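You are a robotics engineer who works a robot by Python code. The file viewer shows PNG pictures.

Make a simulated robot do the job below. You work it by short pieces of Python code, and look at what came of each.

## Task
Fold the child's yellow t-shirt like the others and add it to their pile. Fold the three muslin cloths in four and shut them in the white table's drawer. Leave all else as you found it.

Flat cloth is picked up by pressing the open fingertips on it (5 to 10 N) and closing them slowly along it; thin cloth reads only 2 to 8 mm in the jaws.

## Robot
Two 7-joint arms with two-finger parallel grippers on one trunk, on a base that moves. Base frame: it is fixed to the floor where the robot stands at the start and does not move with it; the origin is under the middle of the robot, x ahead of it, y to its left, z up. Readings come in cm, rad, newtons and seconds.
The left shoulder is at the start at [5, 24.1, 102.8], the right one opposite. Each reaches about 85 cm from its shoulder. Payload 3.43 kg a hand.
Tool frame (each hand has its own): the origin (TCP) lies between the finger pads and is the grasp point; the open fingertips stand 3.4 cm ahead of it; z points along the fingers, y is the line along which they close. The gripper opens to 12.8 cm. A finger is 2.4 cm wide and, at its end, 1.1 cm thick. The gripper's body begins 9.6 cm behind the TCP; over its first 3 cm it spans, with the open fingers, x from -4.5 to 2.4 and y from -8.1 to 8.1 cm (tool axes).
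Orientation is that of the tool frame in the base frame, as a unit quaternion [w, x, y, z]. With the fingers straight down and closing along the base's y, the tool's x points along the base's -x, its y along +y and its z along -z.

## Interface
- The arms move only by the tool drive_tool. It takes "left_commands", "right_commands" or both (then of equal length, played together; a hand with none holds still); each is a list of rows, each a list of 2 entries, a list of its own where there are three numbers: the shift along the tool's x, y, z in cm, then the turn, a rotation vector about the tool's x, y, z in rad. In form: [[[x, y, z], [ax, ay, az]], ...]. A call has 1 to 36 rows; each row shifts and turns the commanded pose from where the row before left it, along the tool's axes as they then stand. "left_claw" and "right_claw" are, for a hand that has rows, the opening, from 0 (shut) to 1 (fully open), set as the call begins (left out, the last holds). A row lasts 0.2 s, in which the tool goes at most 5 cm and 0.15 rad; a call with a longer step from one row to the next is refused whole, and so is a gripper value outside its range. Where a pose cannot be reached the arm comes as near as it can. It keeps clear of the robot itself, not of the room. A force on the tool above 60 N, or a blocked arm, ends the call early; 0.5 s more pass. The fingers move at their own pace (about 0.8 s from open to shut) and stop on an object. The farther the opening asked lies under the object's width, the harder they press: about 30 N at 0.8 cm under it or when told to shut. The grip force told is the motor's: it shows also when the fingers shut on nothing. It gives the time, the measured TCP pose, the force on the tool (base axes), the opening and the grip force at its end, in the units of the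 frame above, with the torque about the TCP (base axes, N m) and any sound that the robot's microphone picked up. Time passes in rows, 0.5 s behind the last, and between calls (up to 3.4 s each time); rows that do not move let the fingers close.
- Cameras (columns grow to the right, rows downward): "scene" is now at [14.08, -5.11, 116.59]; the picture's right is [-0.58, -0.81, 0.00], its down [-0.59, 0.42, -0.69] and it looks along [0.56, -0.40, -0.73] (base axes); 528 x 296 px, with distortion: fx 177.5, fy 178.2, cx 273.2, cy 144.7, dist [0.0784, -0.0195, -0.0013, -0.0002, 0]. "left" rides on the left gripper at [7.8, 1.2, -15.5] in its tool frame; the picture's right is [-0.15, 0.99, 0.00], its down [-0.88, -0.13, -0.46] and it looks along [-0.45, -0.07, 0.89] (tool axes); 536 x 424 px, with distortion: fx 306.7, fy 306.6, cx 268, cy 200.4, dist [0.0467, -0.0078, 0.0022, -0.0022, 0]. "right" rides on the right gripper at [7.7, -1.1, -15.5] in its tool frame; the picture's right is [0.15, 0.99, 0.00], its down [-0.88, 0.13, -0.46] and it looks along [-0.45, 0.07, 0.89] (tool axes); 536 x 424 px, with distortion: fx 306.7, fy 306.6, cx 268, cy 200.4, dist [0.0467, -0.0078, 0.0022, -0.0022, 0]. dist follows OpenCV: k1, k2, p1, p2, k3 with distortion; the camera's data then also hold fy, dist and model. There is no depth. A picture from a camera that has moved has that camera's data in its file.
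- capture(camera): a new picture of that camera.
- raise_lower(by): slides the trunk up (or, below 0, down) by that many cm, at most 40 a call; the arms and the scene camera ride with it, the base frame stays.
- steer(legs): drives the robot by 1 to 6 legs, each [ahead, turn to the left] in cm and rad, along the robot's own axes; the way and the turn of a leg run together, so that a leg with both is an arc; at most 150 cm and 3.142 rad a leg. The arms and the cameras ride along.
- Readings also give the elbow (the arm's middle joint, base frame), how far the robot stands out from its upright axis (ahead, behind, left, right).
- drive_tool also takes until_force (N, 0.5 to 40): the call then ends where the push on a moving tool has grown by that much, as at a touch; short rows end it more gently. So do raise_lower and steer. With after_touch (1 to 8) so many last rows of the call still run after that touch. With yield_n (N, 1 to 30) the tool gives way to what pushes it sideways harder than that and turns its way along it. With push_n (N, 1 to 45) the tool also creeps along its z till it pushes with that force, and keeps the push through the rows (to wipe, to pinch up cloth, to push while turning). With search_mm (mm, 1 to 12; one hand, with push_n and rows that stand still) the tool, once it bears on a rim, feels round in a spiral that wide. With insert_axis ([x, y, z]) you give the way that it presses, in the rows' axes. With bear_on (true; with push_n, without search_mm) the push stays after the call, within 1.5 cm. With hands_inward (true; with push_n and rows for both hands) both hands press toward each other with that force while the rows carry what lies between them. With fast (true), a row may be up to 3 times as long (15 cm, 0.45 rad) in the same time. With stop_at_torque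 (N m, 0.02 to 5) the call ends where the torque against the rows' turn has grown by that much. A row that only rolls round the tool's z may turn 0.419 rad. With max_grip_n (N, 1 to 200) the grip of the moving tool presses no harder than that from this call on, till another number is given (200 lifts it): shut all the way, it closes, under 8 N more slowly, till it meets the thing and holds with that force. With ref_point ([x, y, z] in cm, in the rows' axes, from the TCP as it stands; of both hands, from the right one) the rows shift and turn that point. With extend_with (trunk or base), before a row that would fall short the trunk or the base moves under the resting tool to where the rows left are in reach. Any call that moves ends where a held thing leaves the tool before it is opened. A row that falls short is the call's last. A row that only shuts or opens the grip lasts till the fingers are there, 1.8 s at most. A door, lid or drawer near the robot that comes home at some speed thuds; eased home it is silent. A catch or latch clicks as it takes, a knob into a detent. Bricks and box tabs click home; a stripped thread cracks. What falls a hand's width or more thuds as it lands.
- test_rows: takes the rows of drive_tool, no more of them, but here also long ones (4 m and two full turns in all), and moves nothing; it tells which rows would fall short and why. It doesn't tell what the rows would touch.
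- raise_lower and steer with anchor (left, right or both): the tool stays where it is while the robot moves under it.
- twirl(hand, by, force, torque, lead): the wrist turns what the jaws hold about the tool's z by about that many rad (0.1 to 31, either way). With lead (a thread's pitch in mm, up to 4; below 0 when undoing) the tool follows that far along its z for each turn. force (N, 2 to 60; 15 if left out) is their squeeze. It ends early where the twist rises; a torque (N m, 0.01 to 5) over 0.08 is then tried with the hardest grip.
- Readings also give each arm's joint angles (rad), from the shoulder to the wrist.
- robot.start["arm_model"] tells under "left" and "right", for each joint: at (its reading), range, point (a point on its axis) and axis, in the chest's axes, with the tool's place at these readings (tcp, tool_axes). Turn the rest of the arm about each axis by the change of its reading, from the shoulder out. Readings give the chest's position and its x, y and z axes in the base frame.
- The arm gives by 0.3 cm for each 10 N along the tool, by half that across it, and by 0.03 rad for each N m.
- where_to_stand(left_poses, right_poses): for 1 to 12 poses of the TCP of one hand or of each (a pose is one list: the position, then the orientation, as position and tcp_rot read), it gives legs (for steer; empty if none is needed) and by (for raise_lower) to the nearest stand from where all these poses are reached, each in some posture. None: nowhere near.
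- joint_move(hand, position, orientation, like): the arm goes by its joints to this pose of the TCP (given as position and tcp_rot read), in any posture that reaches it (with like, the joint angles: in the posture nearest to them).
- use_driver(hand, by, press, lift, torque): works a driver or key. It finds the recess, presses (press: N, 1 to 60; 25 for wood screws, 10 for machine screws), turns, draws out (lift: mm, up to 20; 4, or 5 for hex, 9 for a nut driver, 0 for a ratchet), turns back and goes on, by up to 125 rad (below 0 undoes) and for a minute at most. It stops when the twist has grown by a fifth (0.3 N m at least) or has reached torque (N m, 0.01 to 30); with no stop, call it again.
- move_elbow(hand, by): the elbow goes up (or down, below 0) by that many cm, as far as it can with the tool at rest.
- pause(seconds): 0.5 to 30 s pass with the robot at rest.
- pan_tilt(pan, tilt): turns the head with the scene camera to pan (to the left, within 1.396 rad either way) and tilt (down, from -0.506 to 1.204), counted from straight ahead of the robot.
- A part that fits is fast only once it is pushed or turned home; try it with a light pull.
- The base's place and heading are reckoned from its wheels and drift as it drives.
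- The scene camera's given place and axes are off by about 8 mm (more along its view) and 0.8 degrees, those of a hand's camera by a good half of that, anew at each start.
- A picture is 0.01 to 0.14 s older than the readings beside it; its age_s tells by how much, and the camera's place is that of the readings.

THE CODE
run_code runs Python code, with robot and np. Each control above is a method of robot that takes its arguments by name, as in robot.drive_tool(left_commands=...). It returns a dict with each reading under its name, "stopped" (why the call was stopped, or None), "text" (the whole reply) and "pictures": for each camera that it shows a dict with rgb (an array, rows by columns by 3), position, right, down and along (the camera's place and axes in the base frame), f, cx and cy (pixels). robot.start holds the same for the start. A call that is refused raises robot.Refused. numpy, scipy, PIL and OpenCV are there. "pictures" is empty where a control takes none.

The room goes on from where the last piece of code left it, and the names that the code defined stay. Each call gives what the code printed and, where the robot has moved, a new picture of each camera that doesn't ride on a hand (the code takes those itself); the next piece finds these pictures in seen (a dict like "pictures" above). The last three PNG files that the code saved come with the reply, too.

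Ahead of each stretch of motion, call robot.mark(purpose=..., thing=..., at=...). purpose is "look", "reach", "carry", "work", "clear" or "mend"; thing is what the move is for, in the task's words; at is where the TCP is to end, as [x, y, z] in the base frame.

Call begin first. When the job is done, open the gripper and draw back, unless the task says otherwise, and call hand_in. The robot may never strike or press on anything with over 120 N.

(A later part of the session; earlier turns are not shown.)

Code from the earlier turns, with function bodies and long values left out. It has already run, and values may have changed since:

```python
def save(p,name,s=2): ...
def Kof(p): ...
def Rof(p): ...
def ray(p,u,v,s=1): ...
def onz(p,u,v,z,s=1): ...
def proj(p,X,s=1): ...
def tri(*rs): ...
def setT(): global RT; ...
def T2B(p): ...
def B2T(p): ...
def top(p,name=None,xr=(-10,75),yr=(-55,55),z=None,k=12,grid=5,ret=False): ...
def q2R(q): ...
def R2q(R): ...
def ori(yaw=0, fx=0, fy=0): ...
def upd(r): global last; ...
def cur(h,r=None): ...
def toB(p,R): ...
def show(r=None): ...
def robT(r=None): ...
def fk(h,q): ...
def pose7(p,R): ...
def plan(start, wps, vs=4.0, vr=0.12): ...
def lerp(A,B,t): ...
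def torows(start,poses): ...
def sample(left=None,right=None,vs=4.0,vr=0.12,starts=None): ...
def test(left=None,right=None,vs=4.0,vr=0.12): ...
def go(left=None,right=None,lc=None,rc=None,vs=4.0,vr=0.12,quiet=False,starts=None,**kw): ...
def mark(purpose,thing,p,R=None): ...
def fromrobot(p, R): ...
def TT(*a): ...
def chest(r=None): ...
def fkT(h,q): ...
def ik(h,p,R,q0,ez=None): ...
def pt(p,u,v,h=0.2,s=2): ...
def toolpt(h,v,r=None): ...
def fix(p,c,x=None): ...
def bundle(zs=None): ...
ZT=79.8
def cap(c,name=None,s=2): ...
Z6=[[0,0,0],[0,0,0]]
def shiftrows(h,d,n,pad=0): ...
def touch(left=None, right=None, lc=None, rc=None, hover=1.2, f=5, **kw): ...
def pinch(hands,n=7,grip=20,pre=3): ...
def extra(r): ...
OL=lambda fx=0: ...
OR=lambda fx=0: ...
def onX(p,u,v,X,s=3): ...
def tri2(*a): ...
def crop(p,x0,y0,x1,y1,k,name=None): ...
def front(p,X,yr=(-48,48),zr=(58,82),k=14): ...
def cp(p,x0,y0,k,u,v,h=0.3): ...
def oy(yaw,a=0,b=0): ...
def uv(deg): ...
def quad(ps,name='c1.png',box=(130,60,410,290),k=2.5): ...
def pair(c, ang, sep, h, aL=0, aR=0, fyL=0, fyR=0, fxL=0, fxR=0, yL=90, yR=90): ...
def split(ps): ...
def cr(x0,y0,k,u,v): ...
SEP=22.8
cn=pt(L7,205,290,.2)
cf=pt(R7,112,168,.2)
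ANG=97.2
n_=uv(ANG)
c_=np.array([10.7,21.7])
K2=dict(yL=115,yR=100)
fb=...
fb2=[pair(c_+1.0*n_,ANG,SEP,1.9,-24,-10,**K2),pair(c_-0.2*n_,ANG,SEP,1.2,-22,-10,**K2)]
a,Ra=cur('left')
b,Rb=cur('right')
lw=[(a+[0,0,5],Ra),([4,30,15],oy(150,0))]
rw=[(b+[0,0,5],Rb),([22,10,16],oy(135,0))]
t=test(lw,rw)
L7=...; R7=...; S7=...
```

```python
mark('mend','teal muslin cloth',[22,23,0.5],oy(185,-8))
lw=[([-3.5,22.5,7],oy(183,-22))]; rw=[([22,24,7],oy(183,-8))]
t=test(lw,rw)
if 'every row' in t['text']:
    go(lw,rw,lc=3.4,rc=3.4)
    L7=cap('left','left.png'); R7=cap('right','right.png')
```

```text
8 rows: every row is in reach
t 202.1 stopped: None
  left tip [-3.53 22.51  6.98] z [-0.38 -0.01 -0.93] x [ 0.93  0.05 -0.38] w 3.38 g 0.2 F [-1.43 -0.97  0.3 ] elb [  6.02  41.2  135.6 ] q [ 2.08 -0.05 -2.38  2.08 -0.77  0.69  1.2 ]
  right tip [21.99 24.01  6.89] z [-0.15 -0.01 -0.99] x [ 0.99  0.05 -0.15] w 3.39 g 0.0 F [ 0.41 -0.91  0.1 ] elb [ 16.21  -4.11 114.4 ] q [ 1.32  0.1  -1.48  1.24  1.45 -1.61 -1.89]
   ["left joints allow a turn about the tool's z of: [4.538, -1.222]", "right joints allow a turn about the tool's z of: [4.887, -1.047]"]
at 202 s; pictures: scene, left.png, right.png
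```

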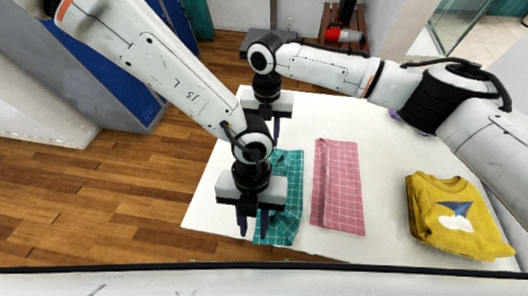

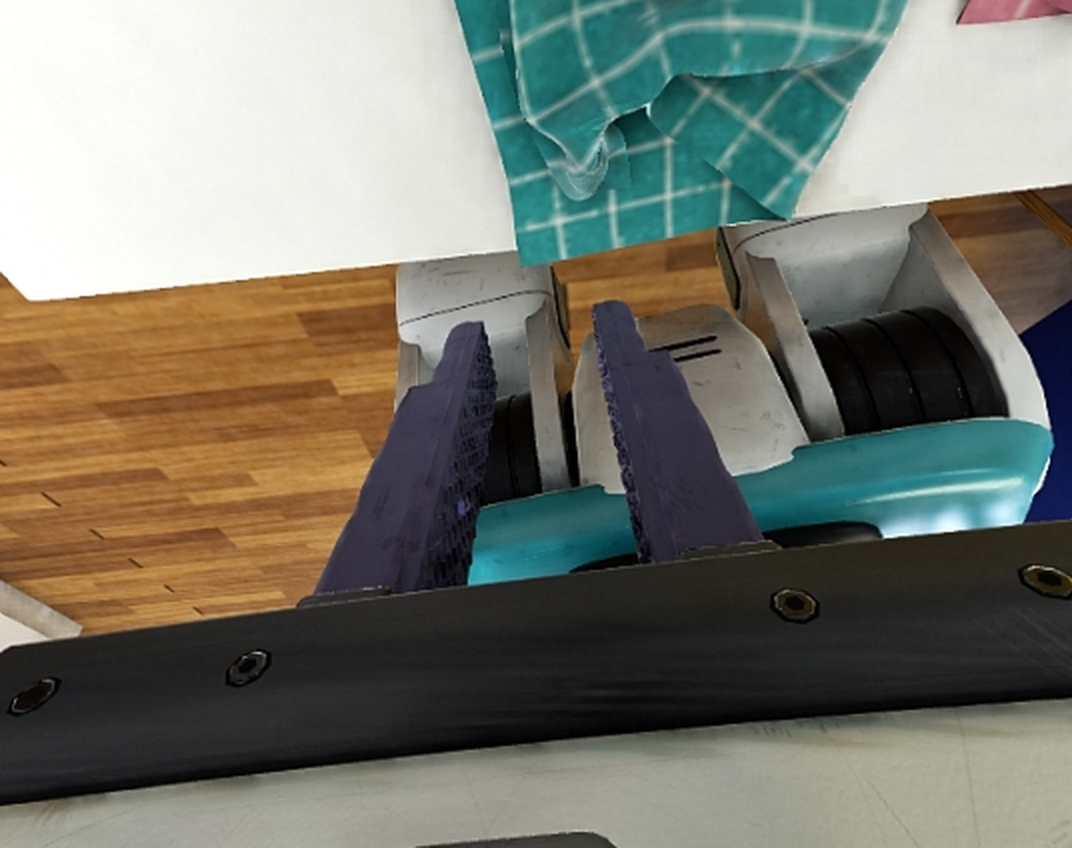

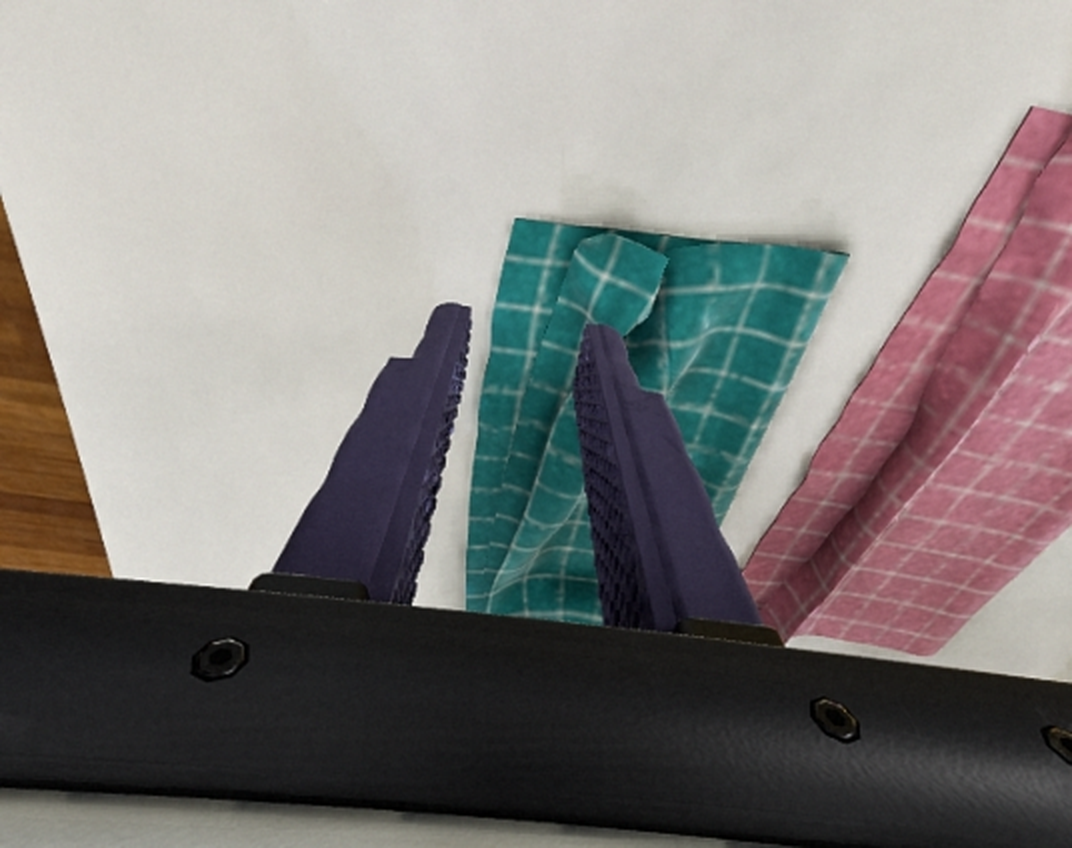

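```python
cf=pt(R7,515,218,.25); cn=pt(L7,522,266,.2); print(cf,cn,np.linalg.norm(cf-cn),pt(R7,480,410,.25),pt(L7,500,150,.25),pt(R7,650,232,.25),pt(L7,700,235,.25))
RF=oy(185,-6); RN=oy(186,-15)
pF=np.r_[cf+1.9*uv(185)+2.05*uv(275),0.4]; pN=np.r_[cn+0.65*uv(6)+2.05*uv(276),0.55]
out=np.r_[2.6*uv(95),0]
go([(pN+[0,0,3],RN),(pN+[0,0,1.5],RN),(pN+[0,0,0.45],RN)],[(pF+out+[0,0,2.5],RF),(pF+out+[0,0,0.35],RF),(pF+[0,0,0.3],RF)],vs=1.3)
L7=cap('left'); R7=cap('right'); quad([L7,R7])
```

```text
[23.77 25.  ] [-5.17 23.17] 28.99535396375377 [14.37 24.95] [-0.07 23.38] [24.31 19.77] [-4.58 15.79]
t 203.9 stopped: None
  left tip [-4.29 21.23  1.05] z [-0.26 -0.03 -0.97] x [ 0.96  0.1  -0.26] w 3.38 g 0.1 F [1.74 1.   0.8 ] elb [  6.98  36.15 133.1 ] q [ 2.01 -0.22 -2.47  2.12 -1.1   0.43  1.61]
  right tip [22.06 22.8   0.71] z [-0.1  -0.01 -0.99] x [ 0.99  0.08 -0.1 ] w 3.39 g 0.1 F [-0.16 -0.62 -0.1 ] elb [ 15.58  -5.38 111.5 ] q [ 1.23  0.13 -1.54  1.27  1.35 -1.49 -1.92]
   ["left joints allow a turn about the tool's z of: [4.712, -0.349]", "right joints allow a turn about the tool's z of: [5.061, -1.047]"]
at 204 s; pictures: scene, c1.png
```

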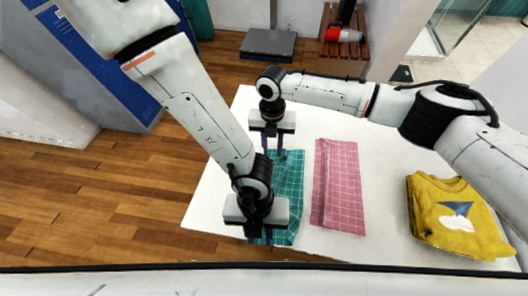

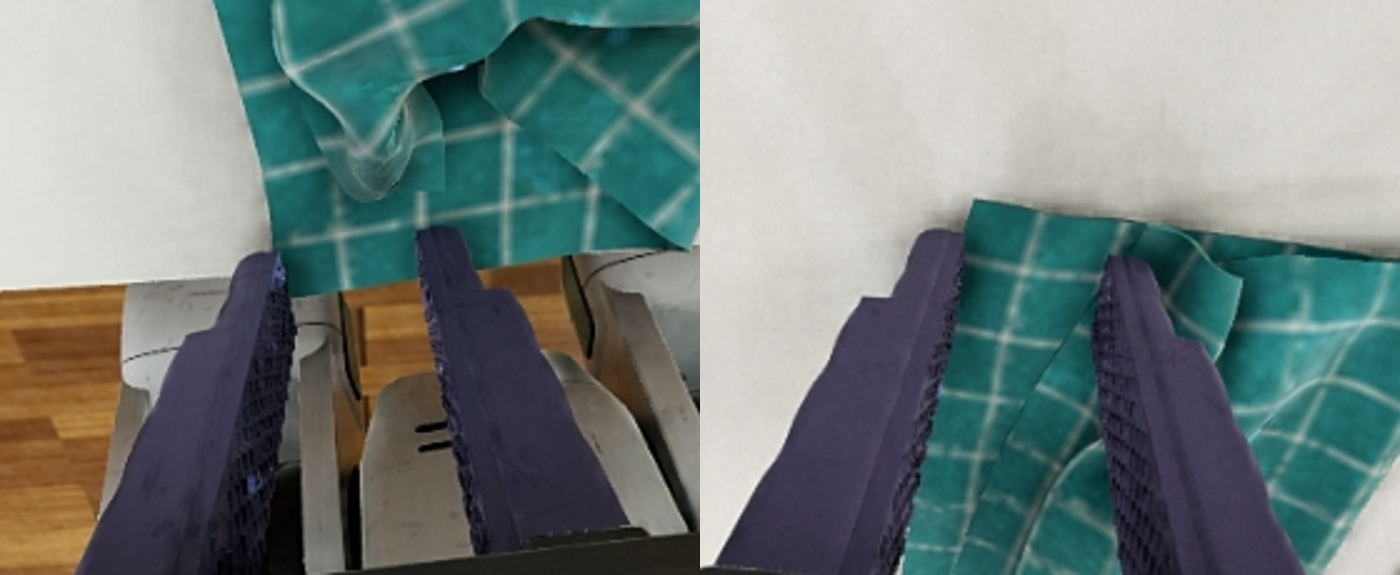

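```python
b,_=cur('right'); RF2=oy(185,-6,-2)
go(None,[(b+np.r_[0.7*uv(275),0.1],RF2)],vs=1,quiet=True)
r=upd(robot.drive_tool(right_commands=[Z6]*3,push_n=5)); show()
r=upd(robot.drive_tool(right_commands=[Z6]*2,push_n=5,right_claw=5.6/12.8)); show()
R6=cap('right')
b,_=cur('right')
go(None,[(b+[0,0,1.2],RF)],vs=1.2,quiet=True)
R7=cap('right'); quad([R6,R7])
```

```text
["right joints allow a turn about the tool's z of: [5.061, -1.047]"]
t 205.5 stopped: None
  left tip [-4.31 21.2   1.07] z [-0.26 -0.03 -0.97] x [ 0.96  0.1  -0.26] w 3.38 g 0.1 F [1.82 0.82 0.4 ] elb [  7.02  36.06 133.1 ] q [ 2.01 -0.22 -2.47  2.11 -1.1   0.43  1.6 ]
  right tip [22.11 22.1   0.49] z [-0.09 -0.04 -0.99] x [ 0.99  0.09 -0.1 ] w 3.39 g 0.1 F [ 0.04 -1.3   5.9 ] elb [ 15.55  -5.06 111.6 ] q [ 1.23  0.12 -1.56  1.26  1.34 -1.51 -1.92]
t 206.5 stopped: None
  left tip [-4.33 21.2   1.05] z [-0.26 -0.03 -0.97] x [ 0.96  0.1  -0.26] w 3.38 g 0.1 F [1.73 0.78 0.3 ] elb [  7.02  36.06 133.1 ] q [ 2.01 -0.22 -2.47  2.11 -1.1   0.43  1.6 ]
  right tip [22.1  22.1   0.52] z [-0.1  -0.04 -0.99] x [ 0.99  0.09 -0.1 ] w 5.56 g 0.1 F [-0.56 -1.68  5.6 ] elb [ 15.55  -5.06 111.5 ] q [ 1.23  0.12 -1.55  1.25  1.34 -1.51 -1.93]
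   ["right joints allow a turn about the tool's z of: [5.061, -1.047]"]
at 207 s; pictures: scene, c1.png
```

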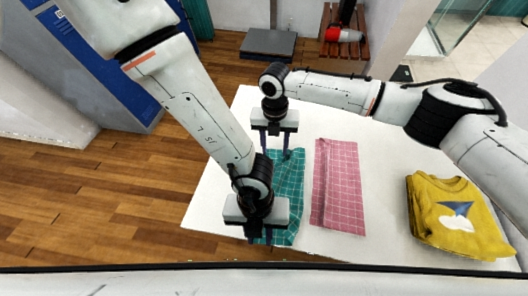

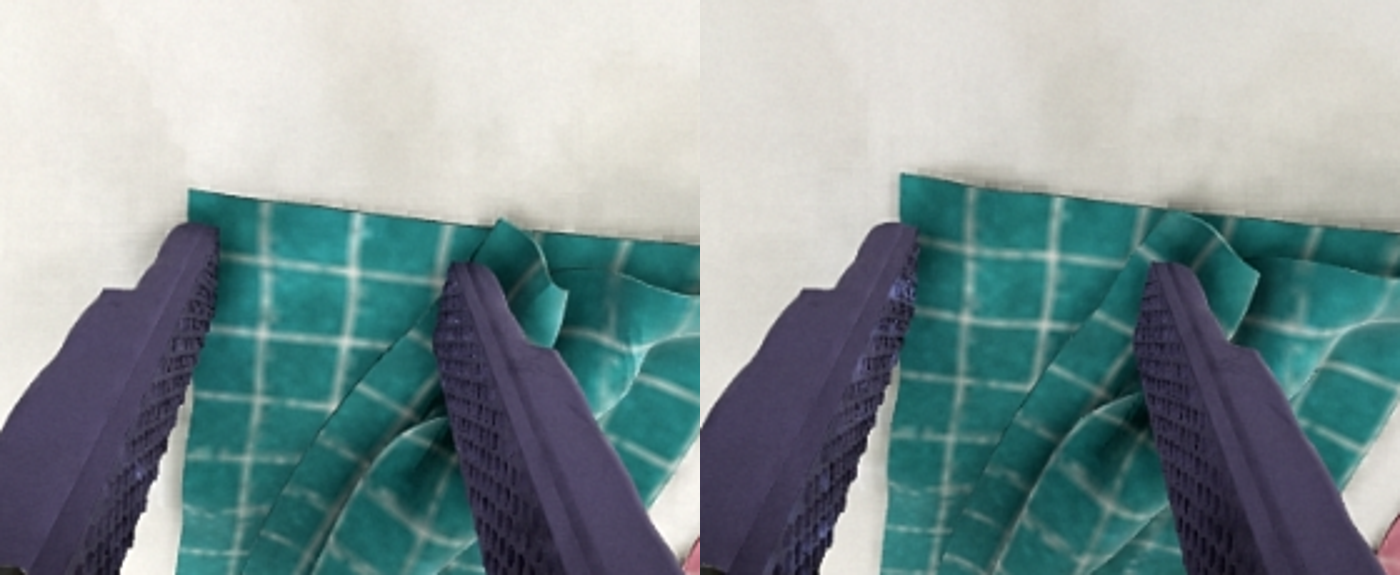

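```python
show()
L8=cap('left','L8.png',2); R8=cap('right','R8.png',2); S8=cap('scene','S8.png',2)
```

```text
t 207.4 stopped: None
  left tip [-4.28 21.22  1.06] z [-0.26 -0.03 -0.97] x [ 0.96  0.1  -0.26] w 3.38 g 0.1 F [ 2.59  1.06 -1.5 ] elb [  6.98  36.15 133.1 ] q [ 2.01 -0.22 -2.47  2.12 -1.1   0.43  1.6 ]
  right tip [22.11 22.03  1.45] z [-0.1  -0.01 -0.99] x [ 0.99  0.09 -0.1 ] w 5.59 g 0.0 F [ 0.1  -0.72 -0.4 ] elb [ 15.69  -6.1  111.8 ] q [ 1.24  0.16 -1.53  1.3   1.35 -1.51 -1.91]
at 207 s; pictures: L8.png, R8.png, S8.png
```

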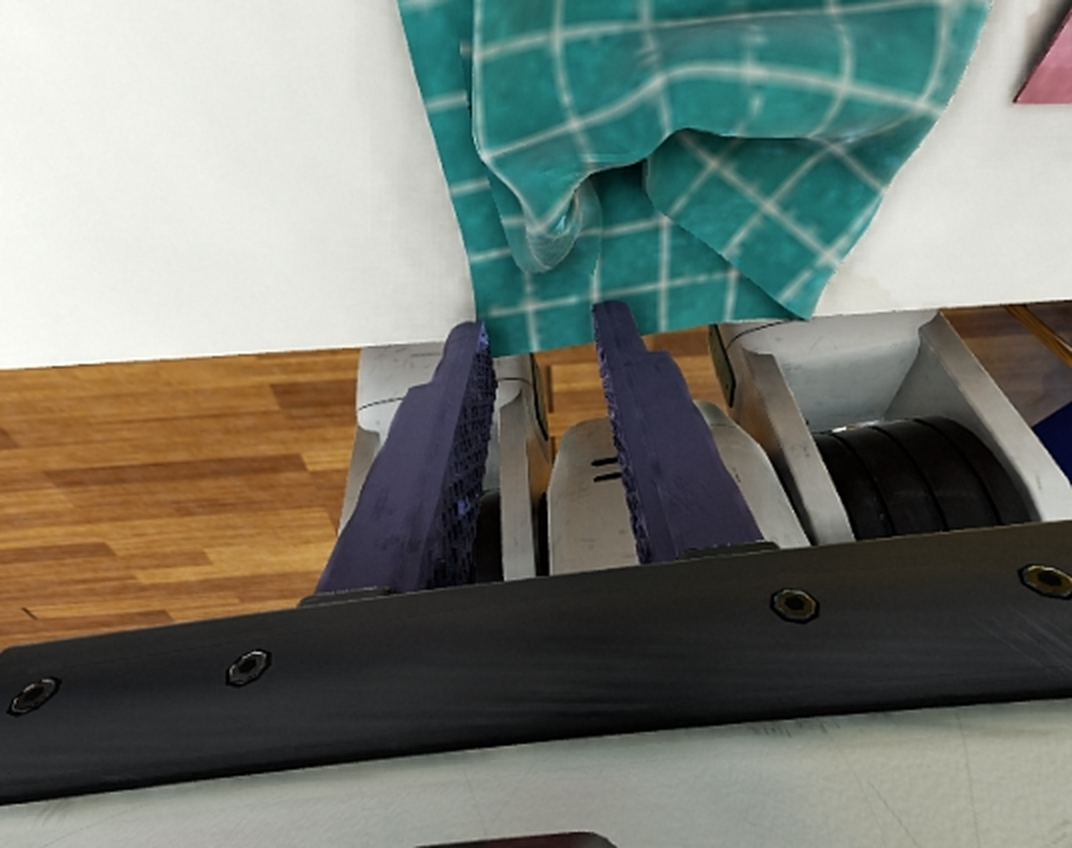

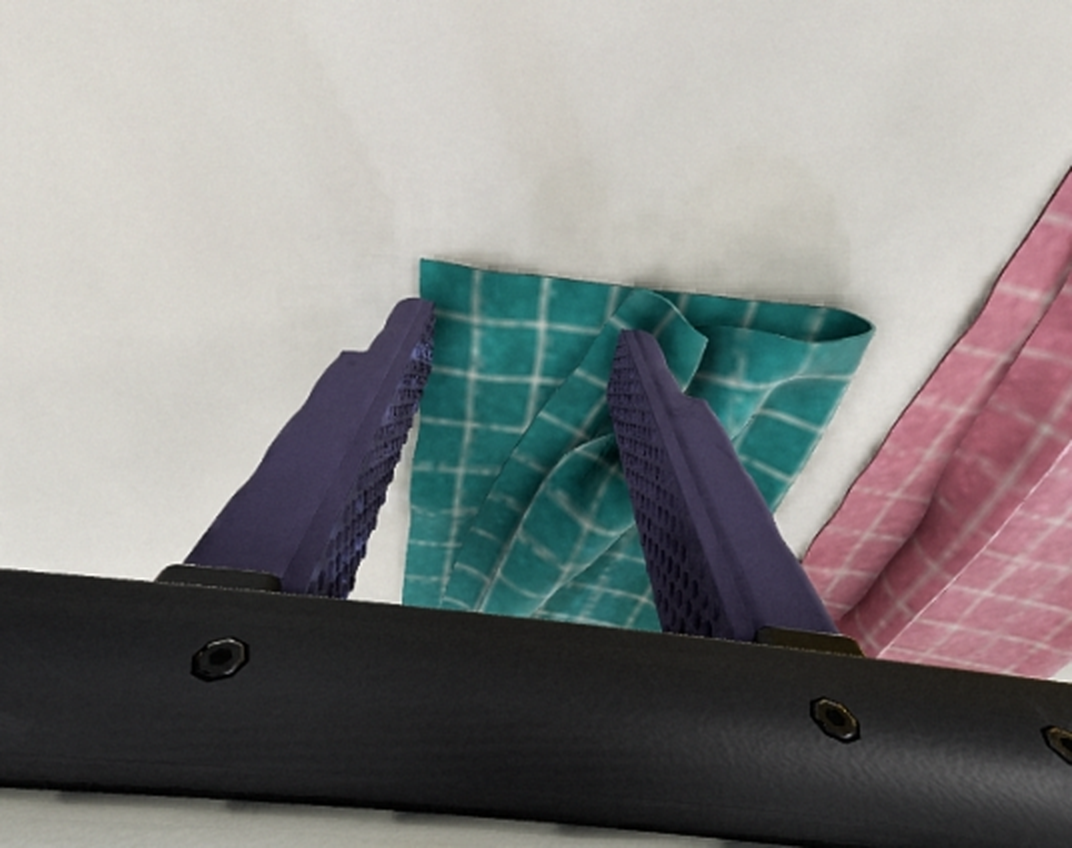

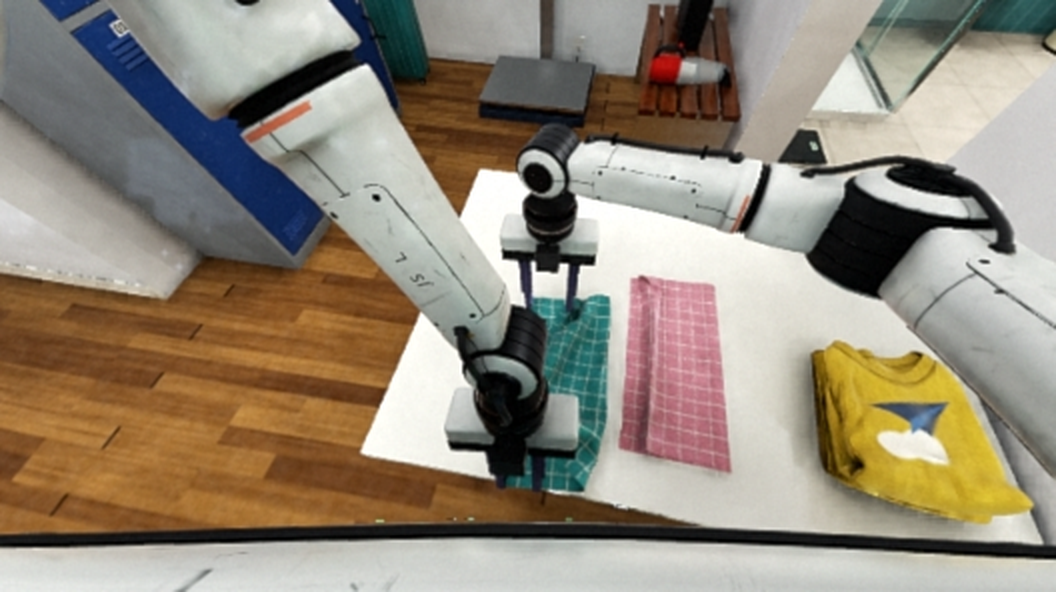

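```python
print('R corner',pt(R8,420,259,0.3),'edge',pt(R8,415,430,0.3),pt(R8,405,590,0.3),'far edge',pt(R8,620,285,0.3),'top layer',pt(R8,628,292,0.5),pt(R8,560,385,0.5),pt(R8,500,470,.5))
print('L edge',pt(L8,476,318,0.3),pt(L8,462,240,0.3),pt(L8,430,120,0.3),pt(L8,400,0,0.3),'near edge',pt(L8,495,358,0.3),pt(L8,660,335,0.3),pt(L8,810,320,0.3),'top layer',pt(L8,540,270,0.6),pt(L8,600,230,0.6))
print('table edge',pt(L8,300,350,0.22),pt(L8,900,310,0.22))
print(cur('left')[0],cur('right')[0],pN)
```

```text
R corner [23.82 25.86] edge [17.28 25.18] [ 8.48 24.46] far edge [24.47 19.62] top layer [24.38 19.35] [20.54 20.55] [16.33 21.8 ]
L edge [-3.45 23.35] [-0.67 23.45] [ 2.72 23.83] [ 5.32 24.06] near edge [-5.15 22.89] [-4.62 17.2 ] [-4.4  12.18] top layer [-1.66 21.18] [-0.48 19.37]
table edge [-4.36 29.38] [-4.29  9.21]
[-4.28 21.22  1.06] [22.11 22.03  1.45] [-4.31 21.2   0.55]
at 207 s; pictures: none, as the robot has not moved
```

```python
cf=np.array([23.82,25.86]); pF=np.r_[cf+1.6*uv(186)+2.02*uv(276),0.45]
pN=np.array([-4.2,21.2,0.55])
mark('reach','teal muslin cloth',pF,RF)
r=go([(pN+[0,0,0.55],RN)],[(pF+[0,0,0.9],RF)],lc=3.4,rc=3.3,vs=1.0,quiet=True)
r=go([(pN+[0,0,-0.6],RN)],[(pF+[0,0,-0.6],RF)],vs=0.5,until_force=5)
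L9=cap('left'); R9=cap('right'); quad([L9,R9])
```

```text
["left joints allow a turn about the tool's z of: [4.712, -0.524]", "right joints allow a turn about the tool's z of: [5.061, -1.047]"]
t 209.6 stopped: stopped in row 4 (left hand): the force on the tool changed by as much as was asked; the commanded pose now lies on the row's line, as far along as the tool got
  left tip [-4.23 21.27  0.66] z [-0.25 -0.03 -0.97] x [ 0.96  0.1  -0.26] w 3.38 g 0.0 F [ 0.66 -1.46  1.9 ] elb [  7.62  37.65 131.7 ] q [ 1.96 -0.17 -2.44  2.11 -1.22  0.5   1.69]
  right tip [22.5  23.7   0.68] z [-0.11 -0.01 -0.99] x [ 0.99  0.09 -0.11] w 3.29 g 0.2 F [ 0.5  -0.87  0.7 ] elb [ 15.41  -4.03 111.5 ] q [ 1.23  0.09 -1.54  1.2   1.35 -1.5  -1.94]
   ["left joints allow a turn about the tool's z of: [4.712, -0.698]", "right joints allow a turn about the tool's z of: [5.411, -1.047]", "stopped in row 4 (left hand): the force on the tool changed by as much as was asked; the commanded pose now lies on the row's line, as far along as the tool got"]
at 210 s; pictures: scene, c1.png
```

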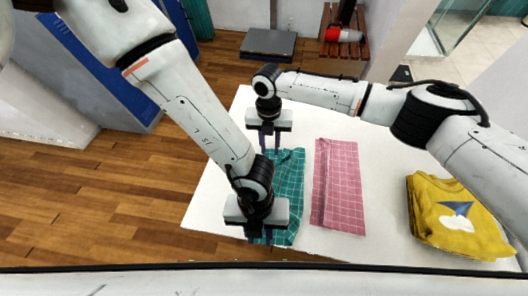

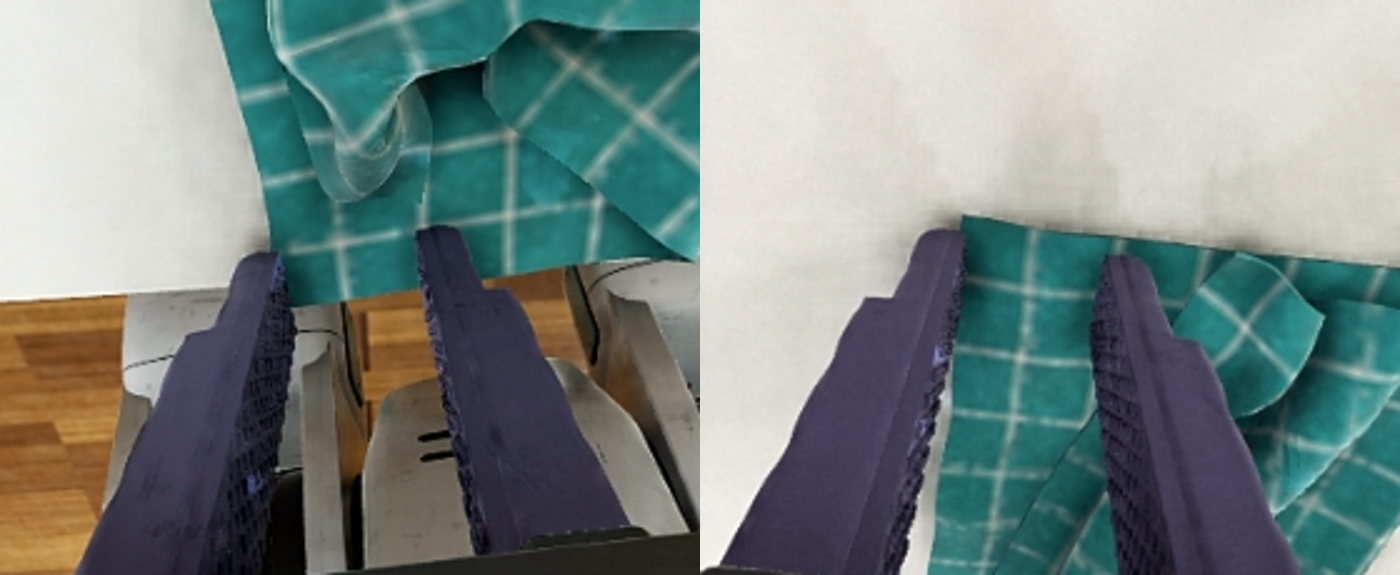

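```python
mark('work','teal muslin cloth',pF,RF)
lrows=shiftrows('left',[0,0,0.2],1)+shiftrows('left',[0.03,-0.22,0],1)
rrows=shiftrows('right',[0,0,0.0],1)+shiftrows('right',[0.03,-0.27,-0.1],1)
r=upd(robot.drive_tool(left_commands=lrows,right_commands=rrows))
r=pinch(['left','right'],n=7)
L9=cap('left'); R9=cap('right'); quad([L9,R9])
```

```text
t 213.8 stopped: None
  left tip [-4.27 20.9   0.64] z [-0.25 -0.03 -0.97] x [ 0.96  0.11 -0.25] w 0.24 g 18.6 F [ 1.72 -0.65  6.  ] elb [  7.82  38.17 131.1 ] q [ 1.93 -0.15 -2.42  2.11 -1.27  0.53  1.74]
  right tip [22.46 23.41  0.43] z [-0.1  -0.01 -1.  ] x [ 0.99  0.09 -0.1 ] w 0.25 g 18.0 F [ 0.95 -1.87  7.4 ] elb [ 15.39  -4.48 111.2 ] q [ 1.22  0.1  -1.54  1.22  1.34 -1.49 -1.94]
at 214 s; pictures: scene, c1.png
```

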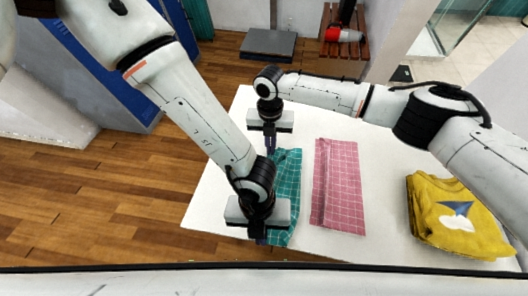

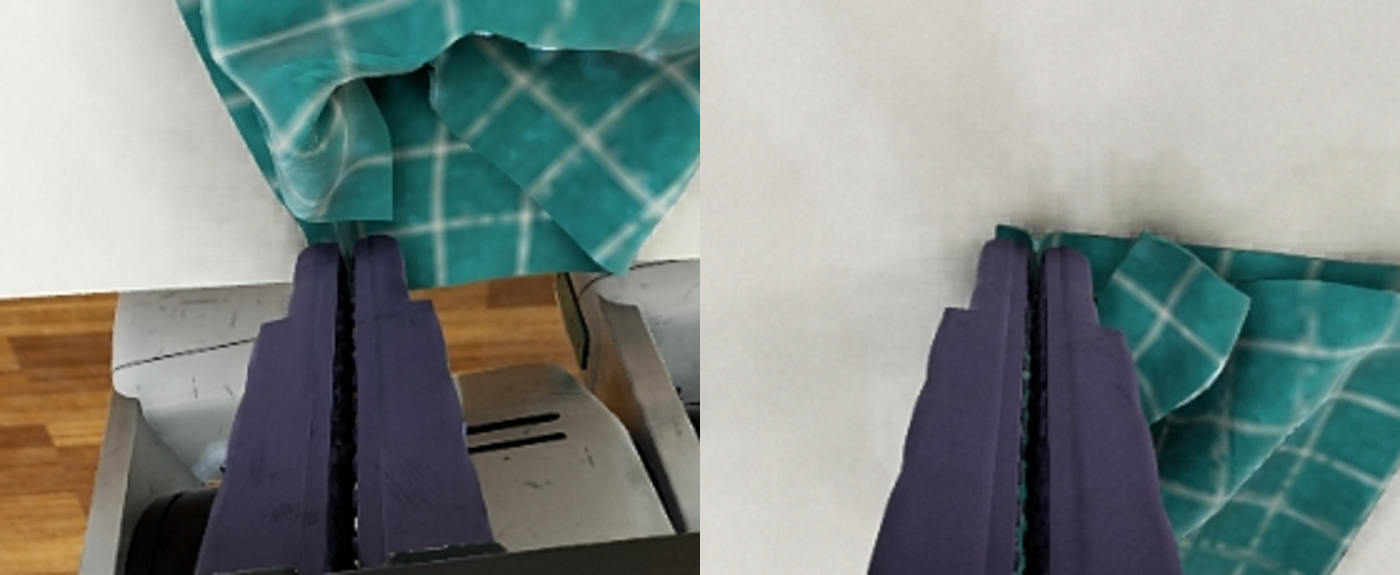

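```python
SEP=26.7
ps=[pair((9.6,23),95,26.8,5,-15,-6),pair((12,28),93,SEP,17,-15,-8),pair((14,35),90,SEP,29,-15,-12)]
lw,rw=split(ps)
t=test(lw,rw)
ps2=ps+[pair((14,35),90,SEP,25,-15,-12),pair((14,22),90,SEP,17,-15,-12),pair((14,7),90,SEP,12,-15,-8),pair((14,24),90,SEP,2,-15,-8)]
t=test(*split(ps2))
print(robT())
```

```text
9 rows: right hand would fall short: row 7, 8, 9 (row 7: the arm would meet the robot's body; short by 1.0 cm and 0.0 rad; no clear posture reaches the last pose from here; it does with the base 30.0 cm ahead and 0.0 to the left and the trunk moved by -15.0; it does with the tool turned by [0.471, -0.209, -0.105] rad about the base axes; with extend_with the robot looks for a place from which the rows are in reach)
22 rows: right hand would fall short: row 7, 8, 9 (row 7: the arm would meet the robot's body; short by 3.4 cm and 0.017 rad; another posture of the arm reaches the last pose; with extend_with the robot looks for a place from which the rows are in reach)
(array([-22.79,  14.78]), 0.16699999999999998, 121.7)
at 214 s; pictures: scene
```

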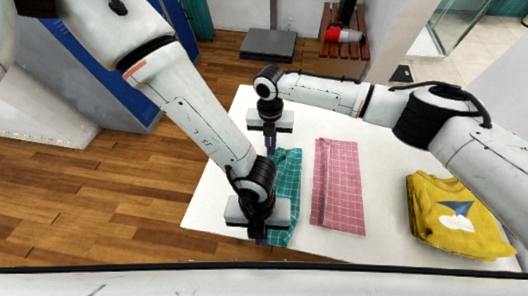

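```python
for fy,Y,aR in [(15,35,-6),(22,35,-6),(22,34,-12),(28,35,-6)]:
    ps=[pair((9.6,23),95,26.8,5,-15,-6),pair((12,28),93,SEP,17,-15,aR,fyR=fy/2,fyL=fy/4),pair((14,Y),90,SEP,29,-15,aR,fyR=fy,fyL=fy/2)]
    ps2=ps+[pair((14,Y),90,SEP,25,-15,aR,fyR=fy,fyL=fy/2),pair((14,22),90,SEP,17,-15,aR,fyR=fy/3),pair((14,7),90,SEP,12,-15,-8),pair((14,24),90,SEP,2,-15,-8)]
    print(fy,Y,aR); t=test(*split(ps2))
```

```text
15 35 -6
22 rows: every row is in reach
22 35 -6
22 rows: every row is in reach
22 34 -12
22 rows: every row is in reach
28 35 -6
22 rows: every row is in reach
at 214 s; pictures: scene
```

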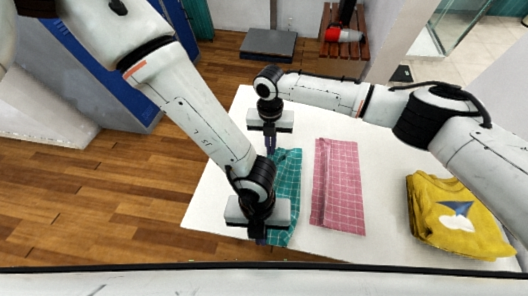

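```python
fy=15
ps=[pair((9.6,23),95,26.8,5,-15,-6),pair((12,28),93,SEP,17,-15,-6,fyR=fy/2,fyL=fy/2),pair((14,35),90,SEP,28.5,-15,-6,fyR=fy,fyL=fy)]
lw,rw=split(ps)
t=test(lw,rw)
if 'every row' in t['text']:
    mark('work','teal muslin cloth',*rw[-1])
    r=go(lw,rw,vs=2.8)
    L9=cap('left','L9.png',1); R9=cap('right','R9.png',1); S9=cap('scene','S9.png',2)
```

```text
8 rows: every row is in reach
t 216.7 stopped: None
  left tip [ 0.84 34.99 28.32] z [-0.26  0.25 -0.93] x [ 0.96  0.06 -0.26] w 0.24 g 18.9 F [-0.84  1.38 -0.9 ] elb [ -4.39  53.84 143.1 ] q [ 2.43  0.43 -2.05  2.1  -0.75  1.54  1.17]
  right tip [27.4  35.08 28.12] z [-0.11  0.26 -0.96] x [ 0.99  0.02 -0.1 ] w 0.25 g 18.2 F [1.09 0.27 0.3 ] elb [ 14.84   3.83 125.1 ] q [ 1.66 -0.17 -1.19  0.75  1.57 -1.7  -2.03]
   ["left joints allow a turn about the tool's z of: [4.538, -2.269]", "right joints allow a turn about the tool's z of: [5.061, -0.873]"]
at 217 s; pictures: scene, L9.png, R9.png, S9.png
```

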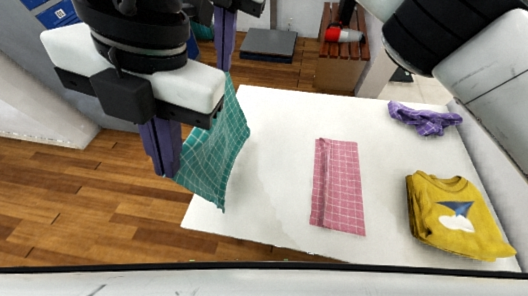

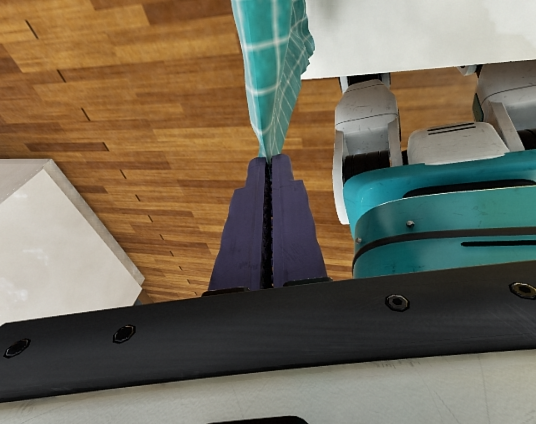

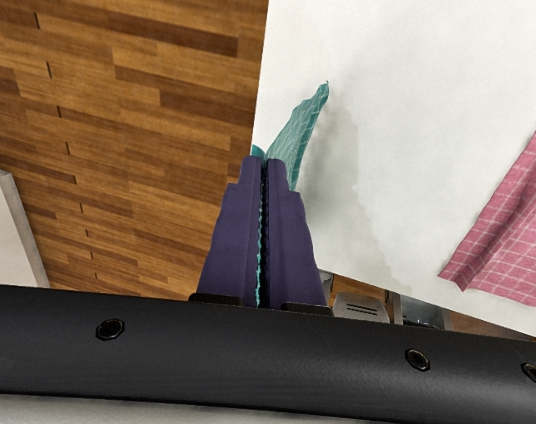

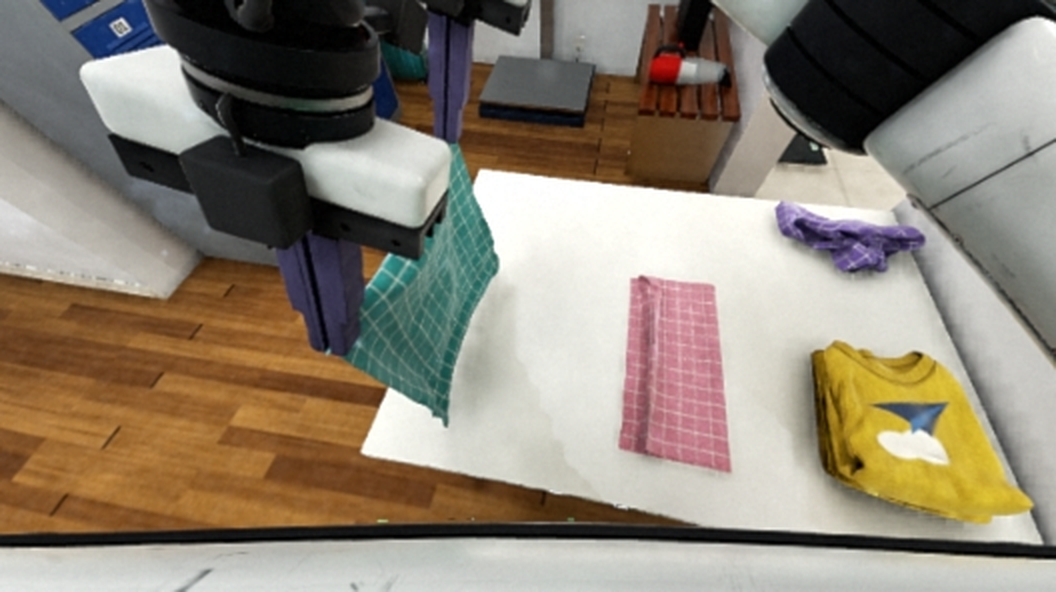

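```python
ps=[pair((14,34.3),90,SEP,25.5,-15,-6,fyR=14,fyL=14),pair((14,29.5),90,SEP,21.5,-15,-6,fyR=10,fyL=10),pair((14,19),90,SEP,15.5,-15,-6,fyR=4,fyL=4),pair((14,7.5),90,SEP,12,-15,-6)]
lw,rw=split(ps)
t=test(lw,rw)
if 'every row' in t['text']:
    mark('work','teal muslin cloth',*rw[-1])
    r=go(lw,rw,vs=2.0)
    L9=cap('left','L9.png',2); R9=cap('right','R9.png',2); S9=cap('scene','S9.png',2)
```

```text
9 rows: every row is in reach
t 223.7 stopped: None
  left tip [ 0.75  7.56 11.84] z [-0.26  0.   -0.97] x [ 0.97  0.   -0.26] w 0.24 g 18.2 F [ 1.73 -0.43  0.8 ] elb [  6.88  33.69 132.5 ] q [ 1.97 -0.28 -1.99  1.69 -0.89  1.04  1.46]
  right tip [27.46  7.38 11.98] z [-0.11  0.   -0.99] x [ 0.99  0.   -0.11] w 0.25 g 18.4 F [0.41 0.07 0.5 ] elb [ 15.23 -18.48 116.4 ] q [ 1.35  0.57 -1.36  1.53  1.48 -1.71 -2.03]
   ["left joints allow a turn about the tool's z of: [4.538, 0.0]", "right joints allow a turn about the tool's z of: [5.061, -0.873]"]
at 224 s; pictures: scene, L9.png, R9.png, S9.png
```

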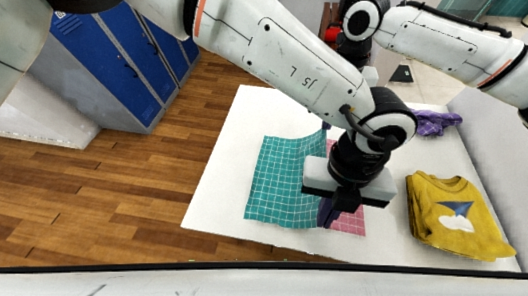

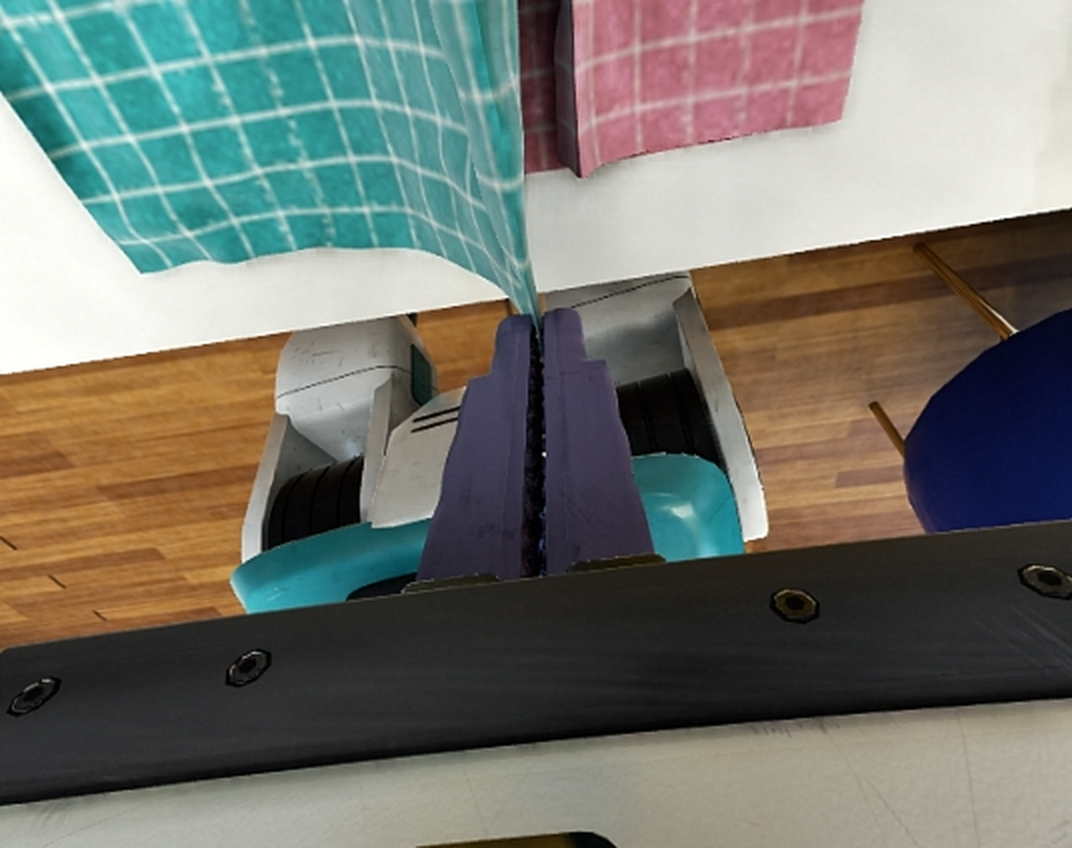

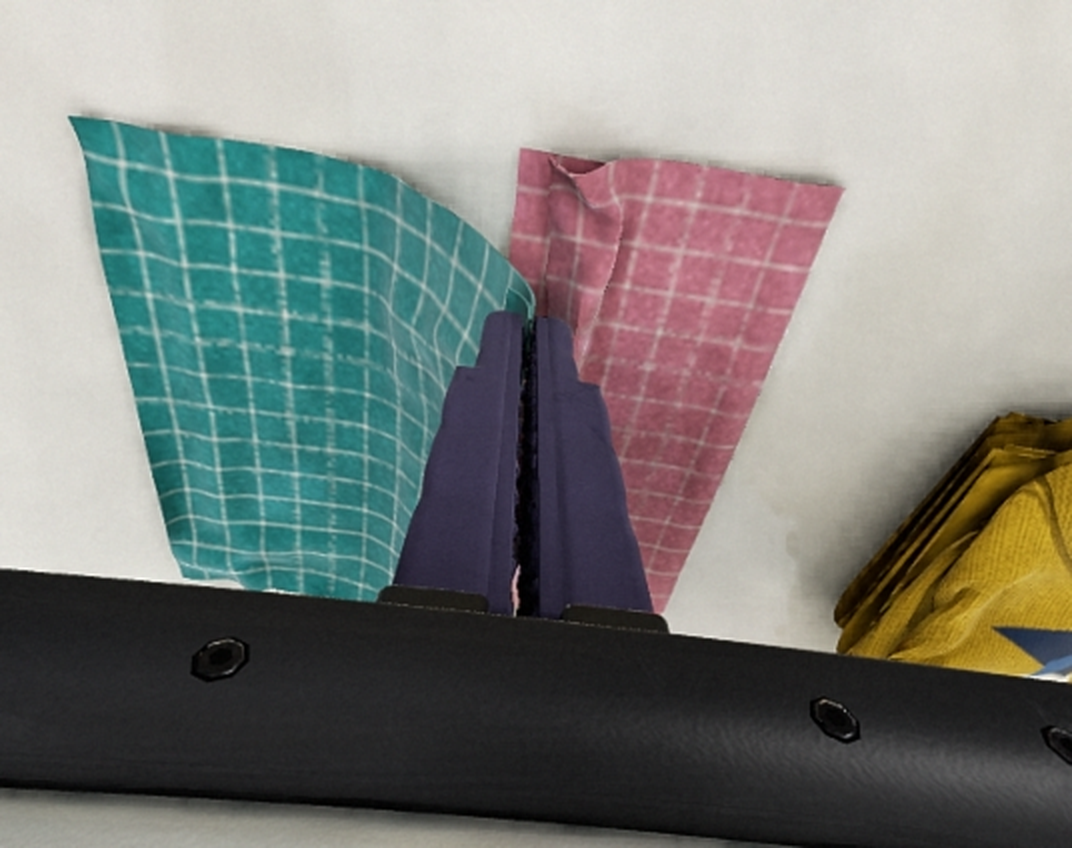

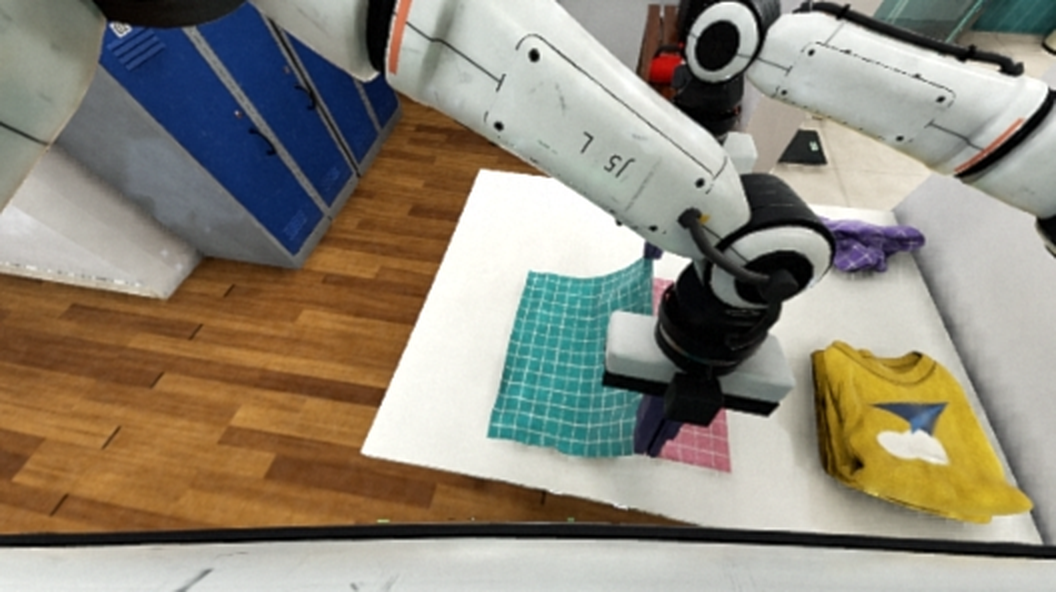

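```python
print('far corner',pt(R9,69,116,0.4),pt(S9,529,271,0.4),'edge',pt(R9,100,225,0.3),pt(R9,140,420,0.3),'near corner',pt(L9,141,273,0.3),pt(R9,184,577,0.3),pt(S9,488,436,0.3),'edge',pt(L9,0,95,0.3))
print('near side',pt(L9,320,248,0.3),pt(L9,400,248,0.3),'far side',pt(R9,220,139,0.3),pt(R9,330,156,0.3))
print('grid along Y far', [np.round(pt(R9,u,v,0.3),1) for u,v in [(115,123),(165,132),(220,140),(274,147),(328,157)]])
top(S9,'t1.png',xr=(-8,58),yr=(-42,46),k=12)
```

```text
far corner [29.14 27.41] [29.14 27.05] edge [24.45 27.34] [13.12 27.74] near corner [ 0.18 27.  ] [-0.05 27.27] [ 0.2  27.06] edge [ 8.33 27.69]
near side [ 0.07 18.11] [-0.57 14.35] far side [29.25 21.42] [29.34 16.78]
grid along Y far [array([29.2, 25.7]), array([29.1, 23.7]), array([29.2, 21.4]), array([29.3, 19.2]), array([29.3, 16.9])]
at 224 s; pictures: t1.png
```

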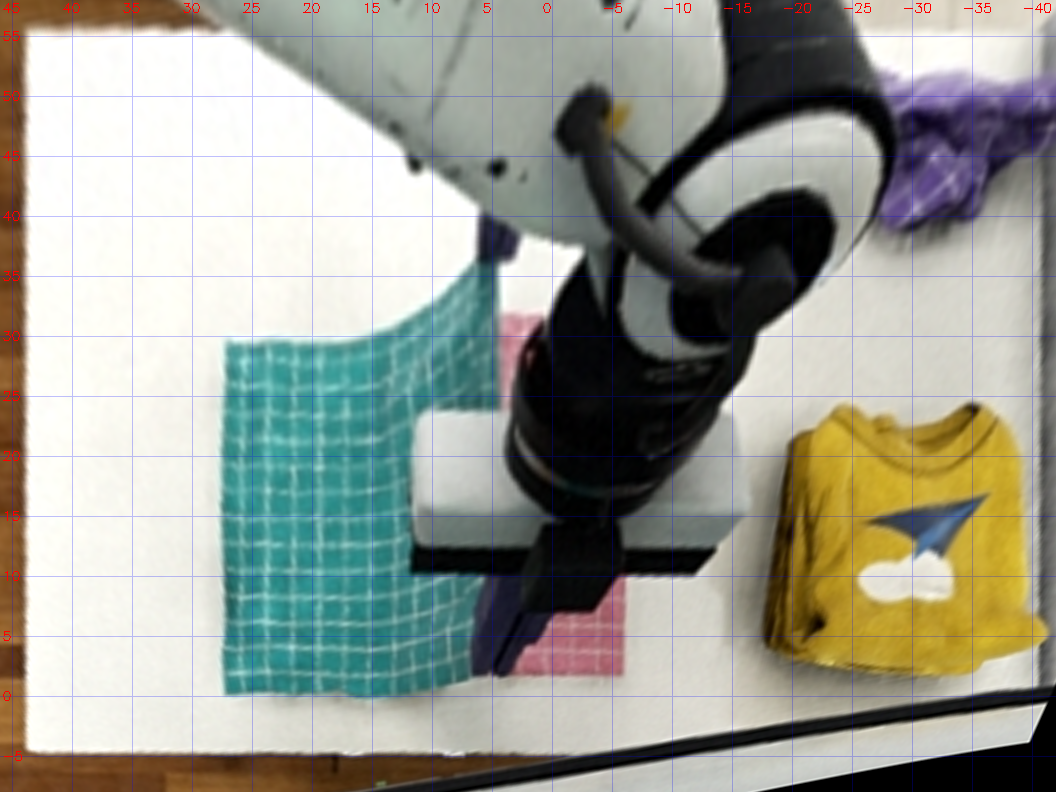

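```python
ps=[pair((14.2,10),90,SEP,9.5,-15,-6),pair((14.25,15.5),90,SEP,7,-15,-6),pair((14.3,21),90,SEP,4.2,-15,-6),pair((14.3,24.2),90,SEP,1.7,-15,-6)]
lw,rw=split(ps)
t=test(lw,rw)
if 'every row' in t['text']:
    mark('work','teal muslin cloth',*rw[-1])
    r=go(lw,rw,vs=1.6)
    L9=cap('left','L9.png',2); R9=cap('right','R9.png',2); S9=cap('scene','S9.png',2)
```

```text
5 rows: every row is in reach
t 227.2 stopped: None
  left tip [ 0.91 24.23  1.7 ] z [-0.26 -0.   -0.97] x [ 0.97 -0.   -0.26] w 0.24 g 18.2 F [-0.75  0.21  0.3 ] elb [  7.82  44.75 129.6 ] q [ 1.87  0.06 -2.37  2.01 -1.21  0.76  1.39]
  right tip [27.68 24.22  1.67] z [-0.1  -0.01 -1.  ] x [ 1.   -0.01 -0.1 ] w 0.25 g 18.2 F [ 0.24 -0.77  1.4 ] elb [ 15.12  -1.2  112.2 ] q [ 1.25  0.   -1.46  0.93  1.34 -1.51 -2.05]
   ["left joints allow a turn about the tool's z of: [4.363, -1.92]", "right joints allow a turn about the tool's z of: [5.236, -0.873]"]
at 227 s; pictures: scene, L9.png, R9.png, S9.png
```

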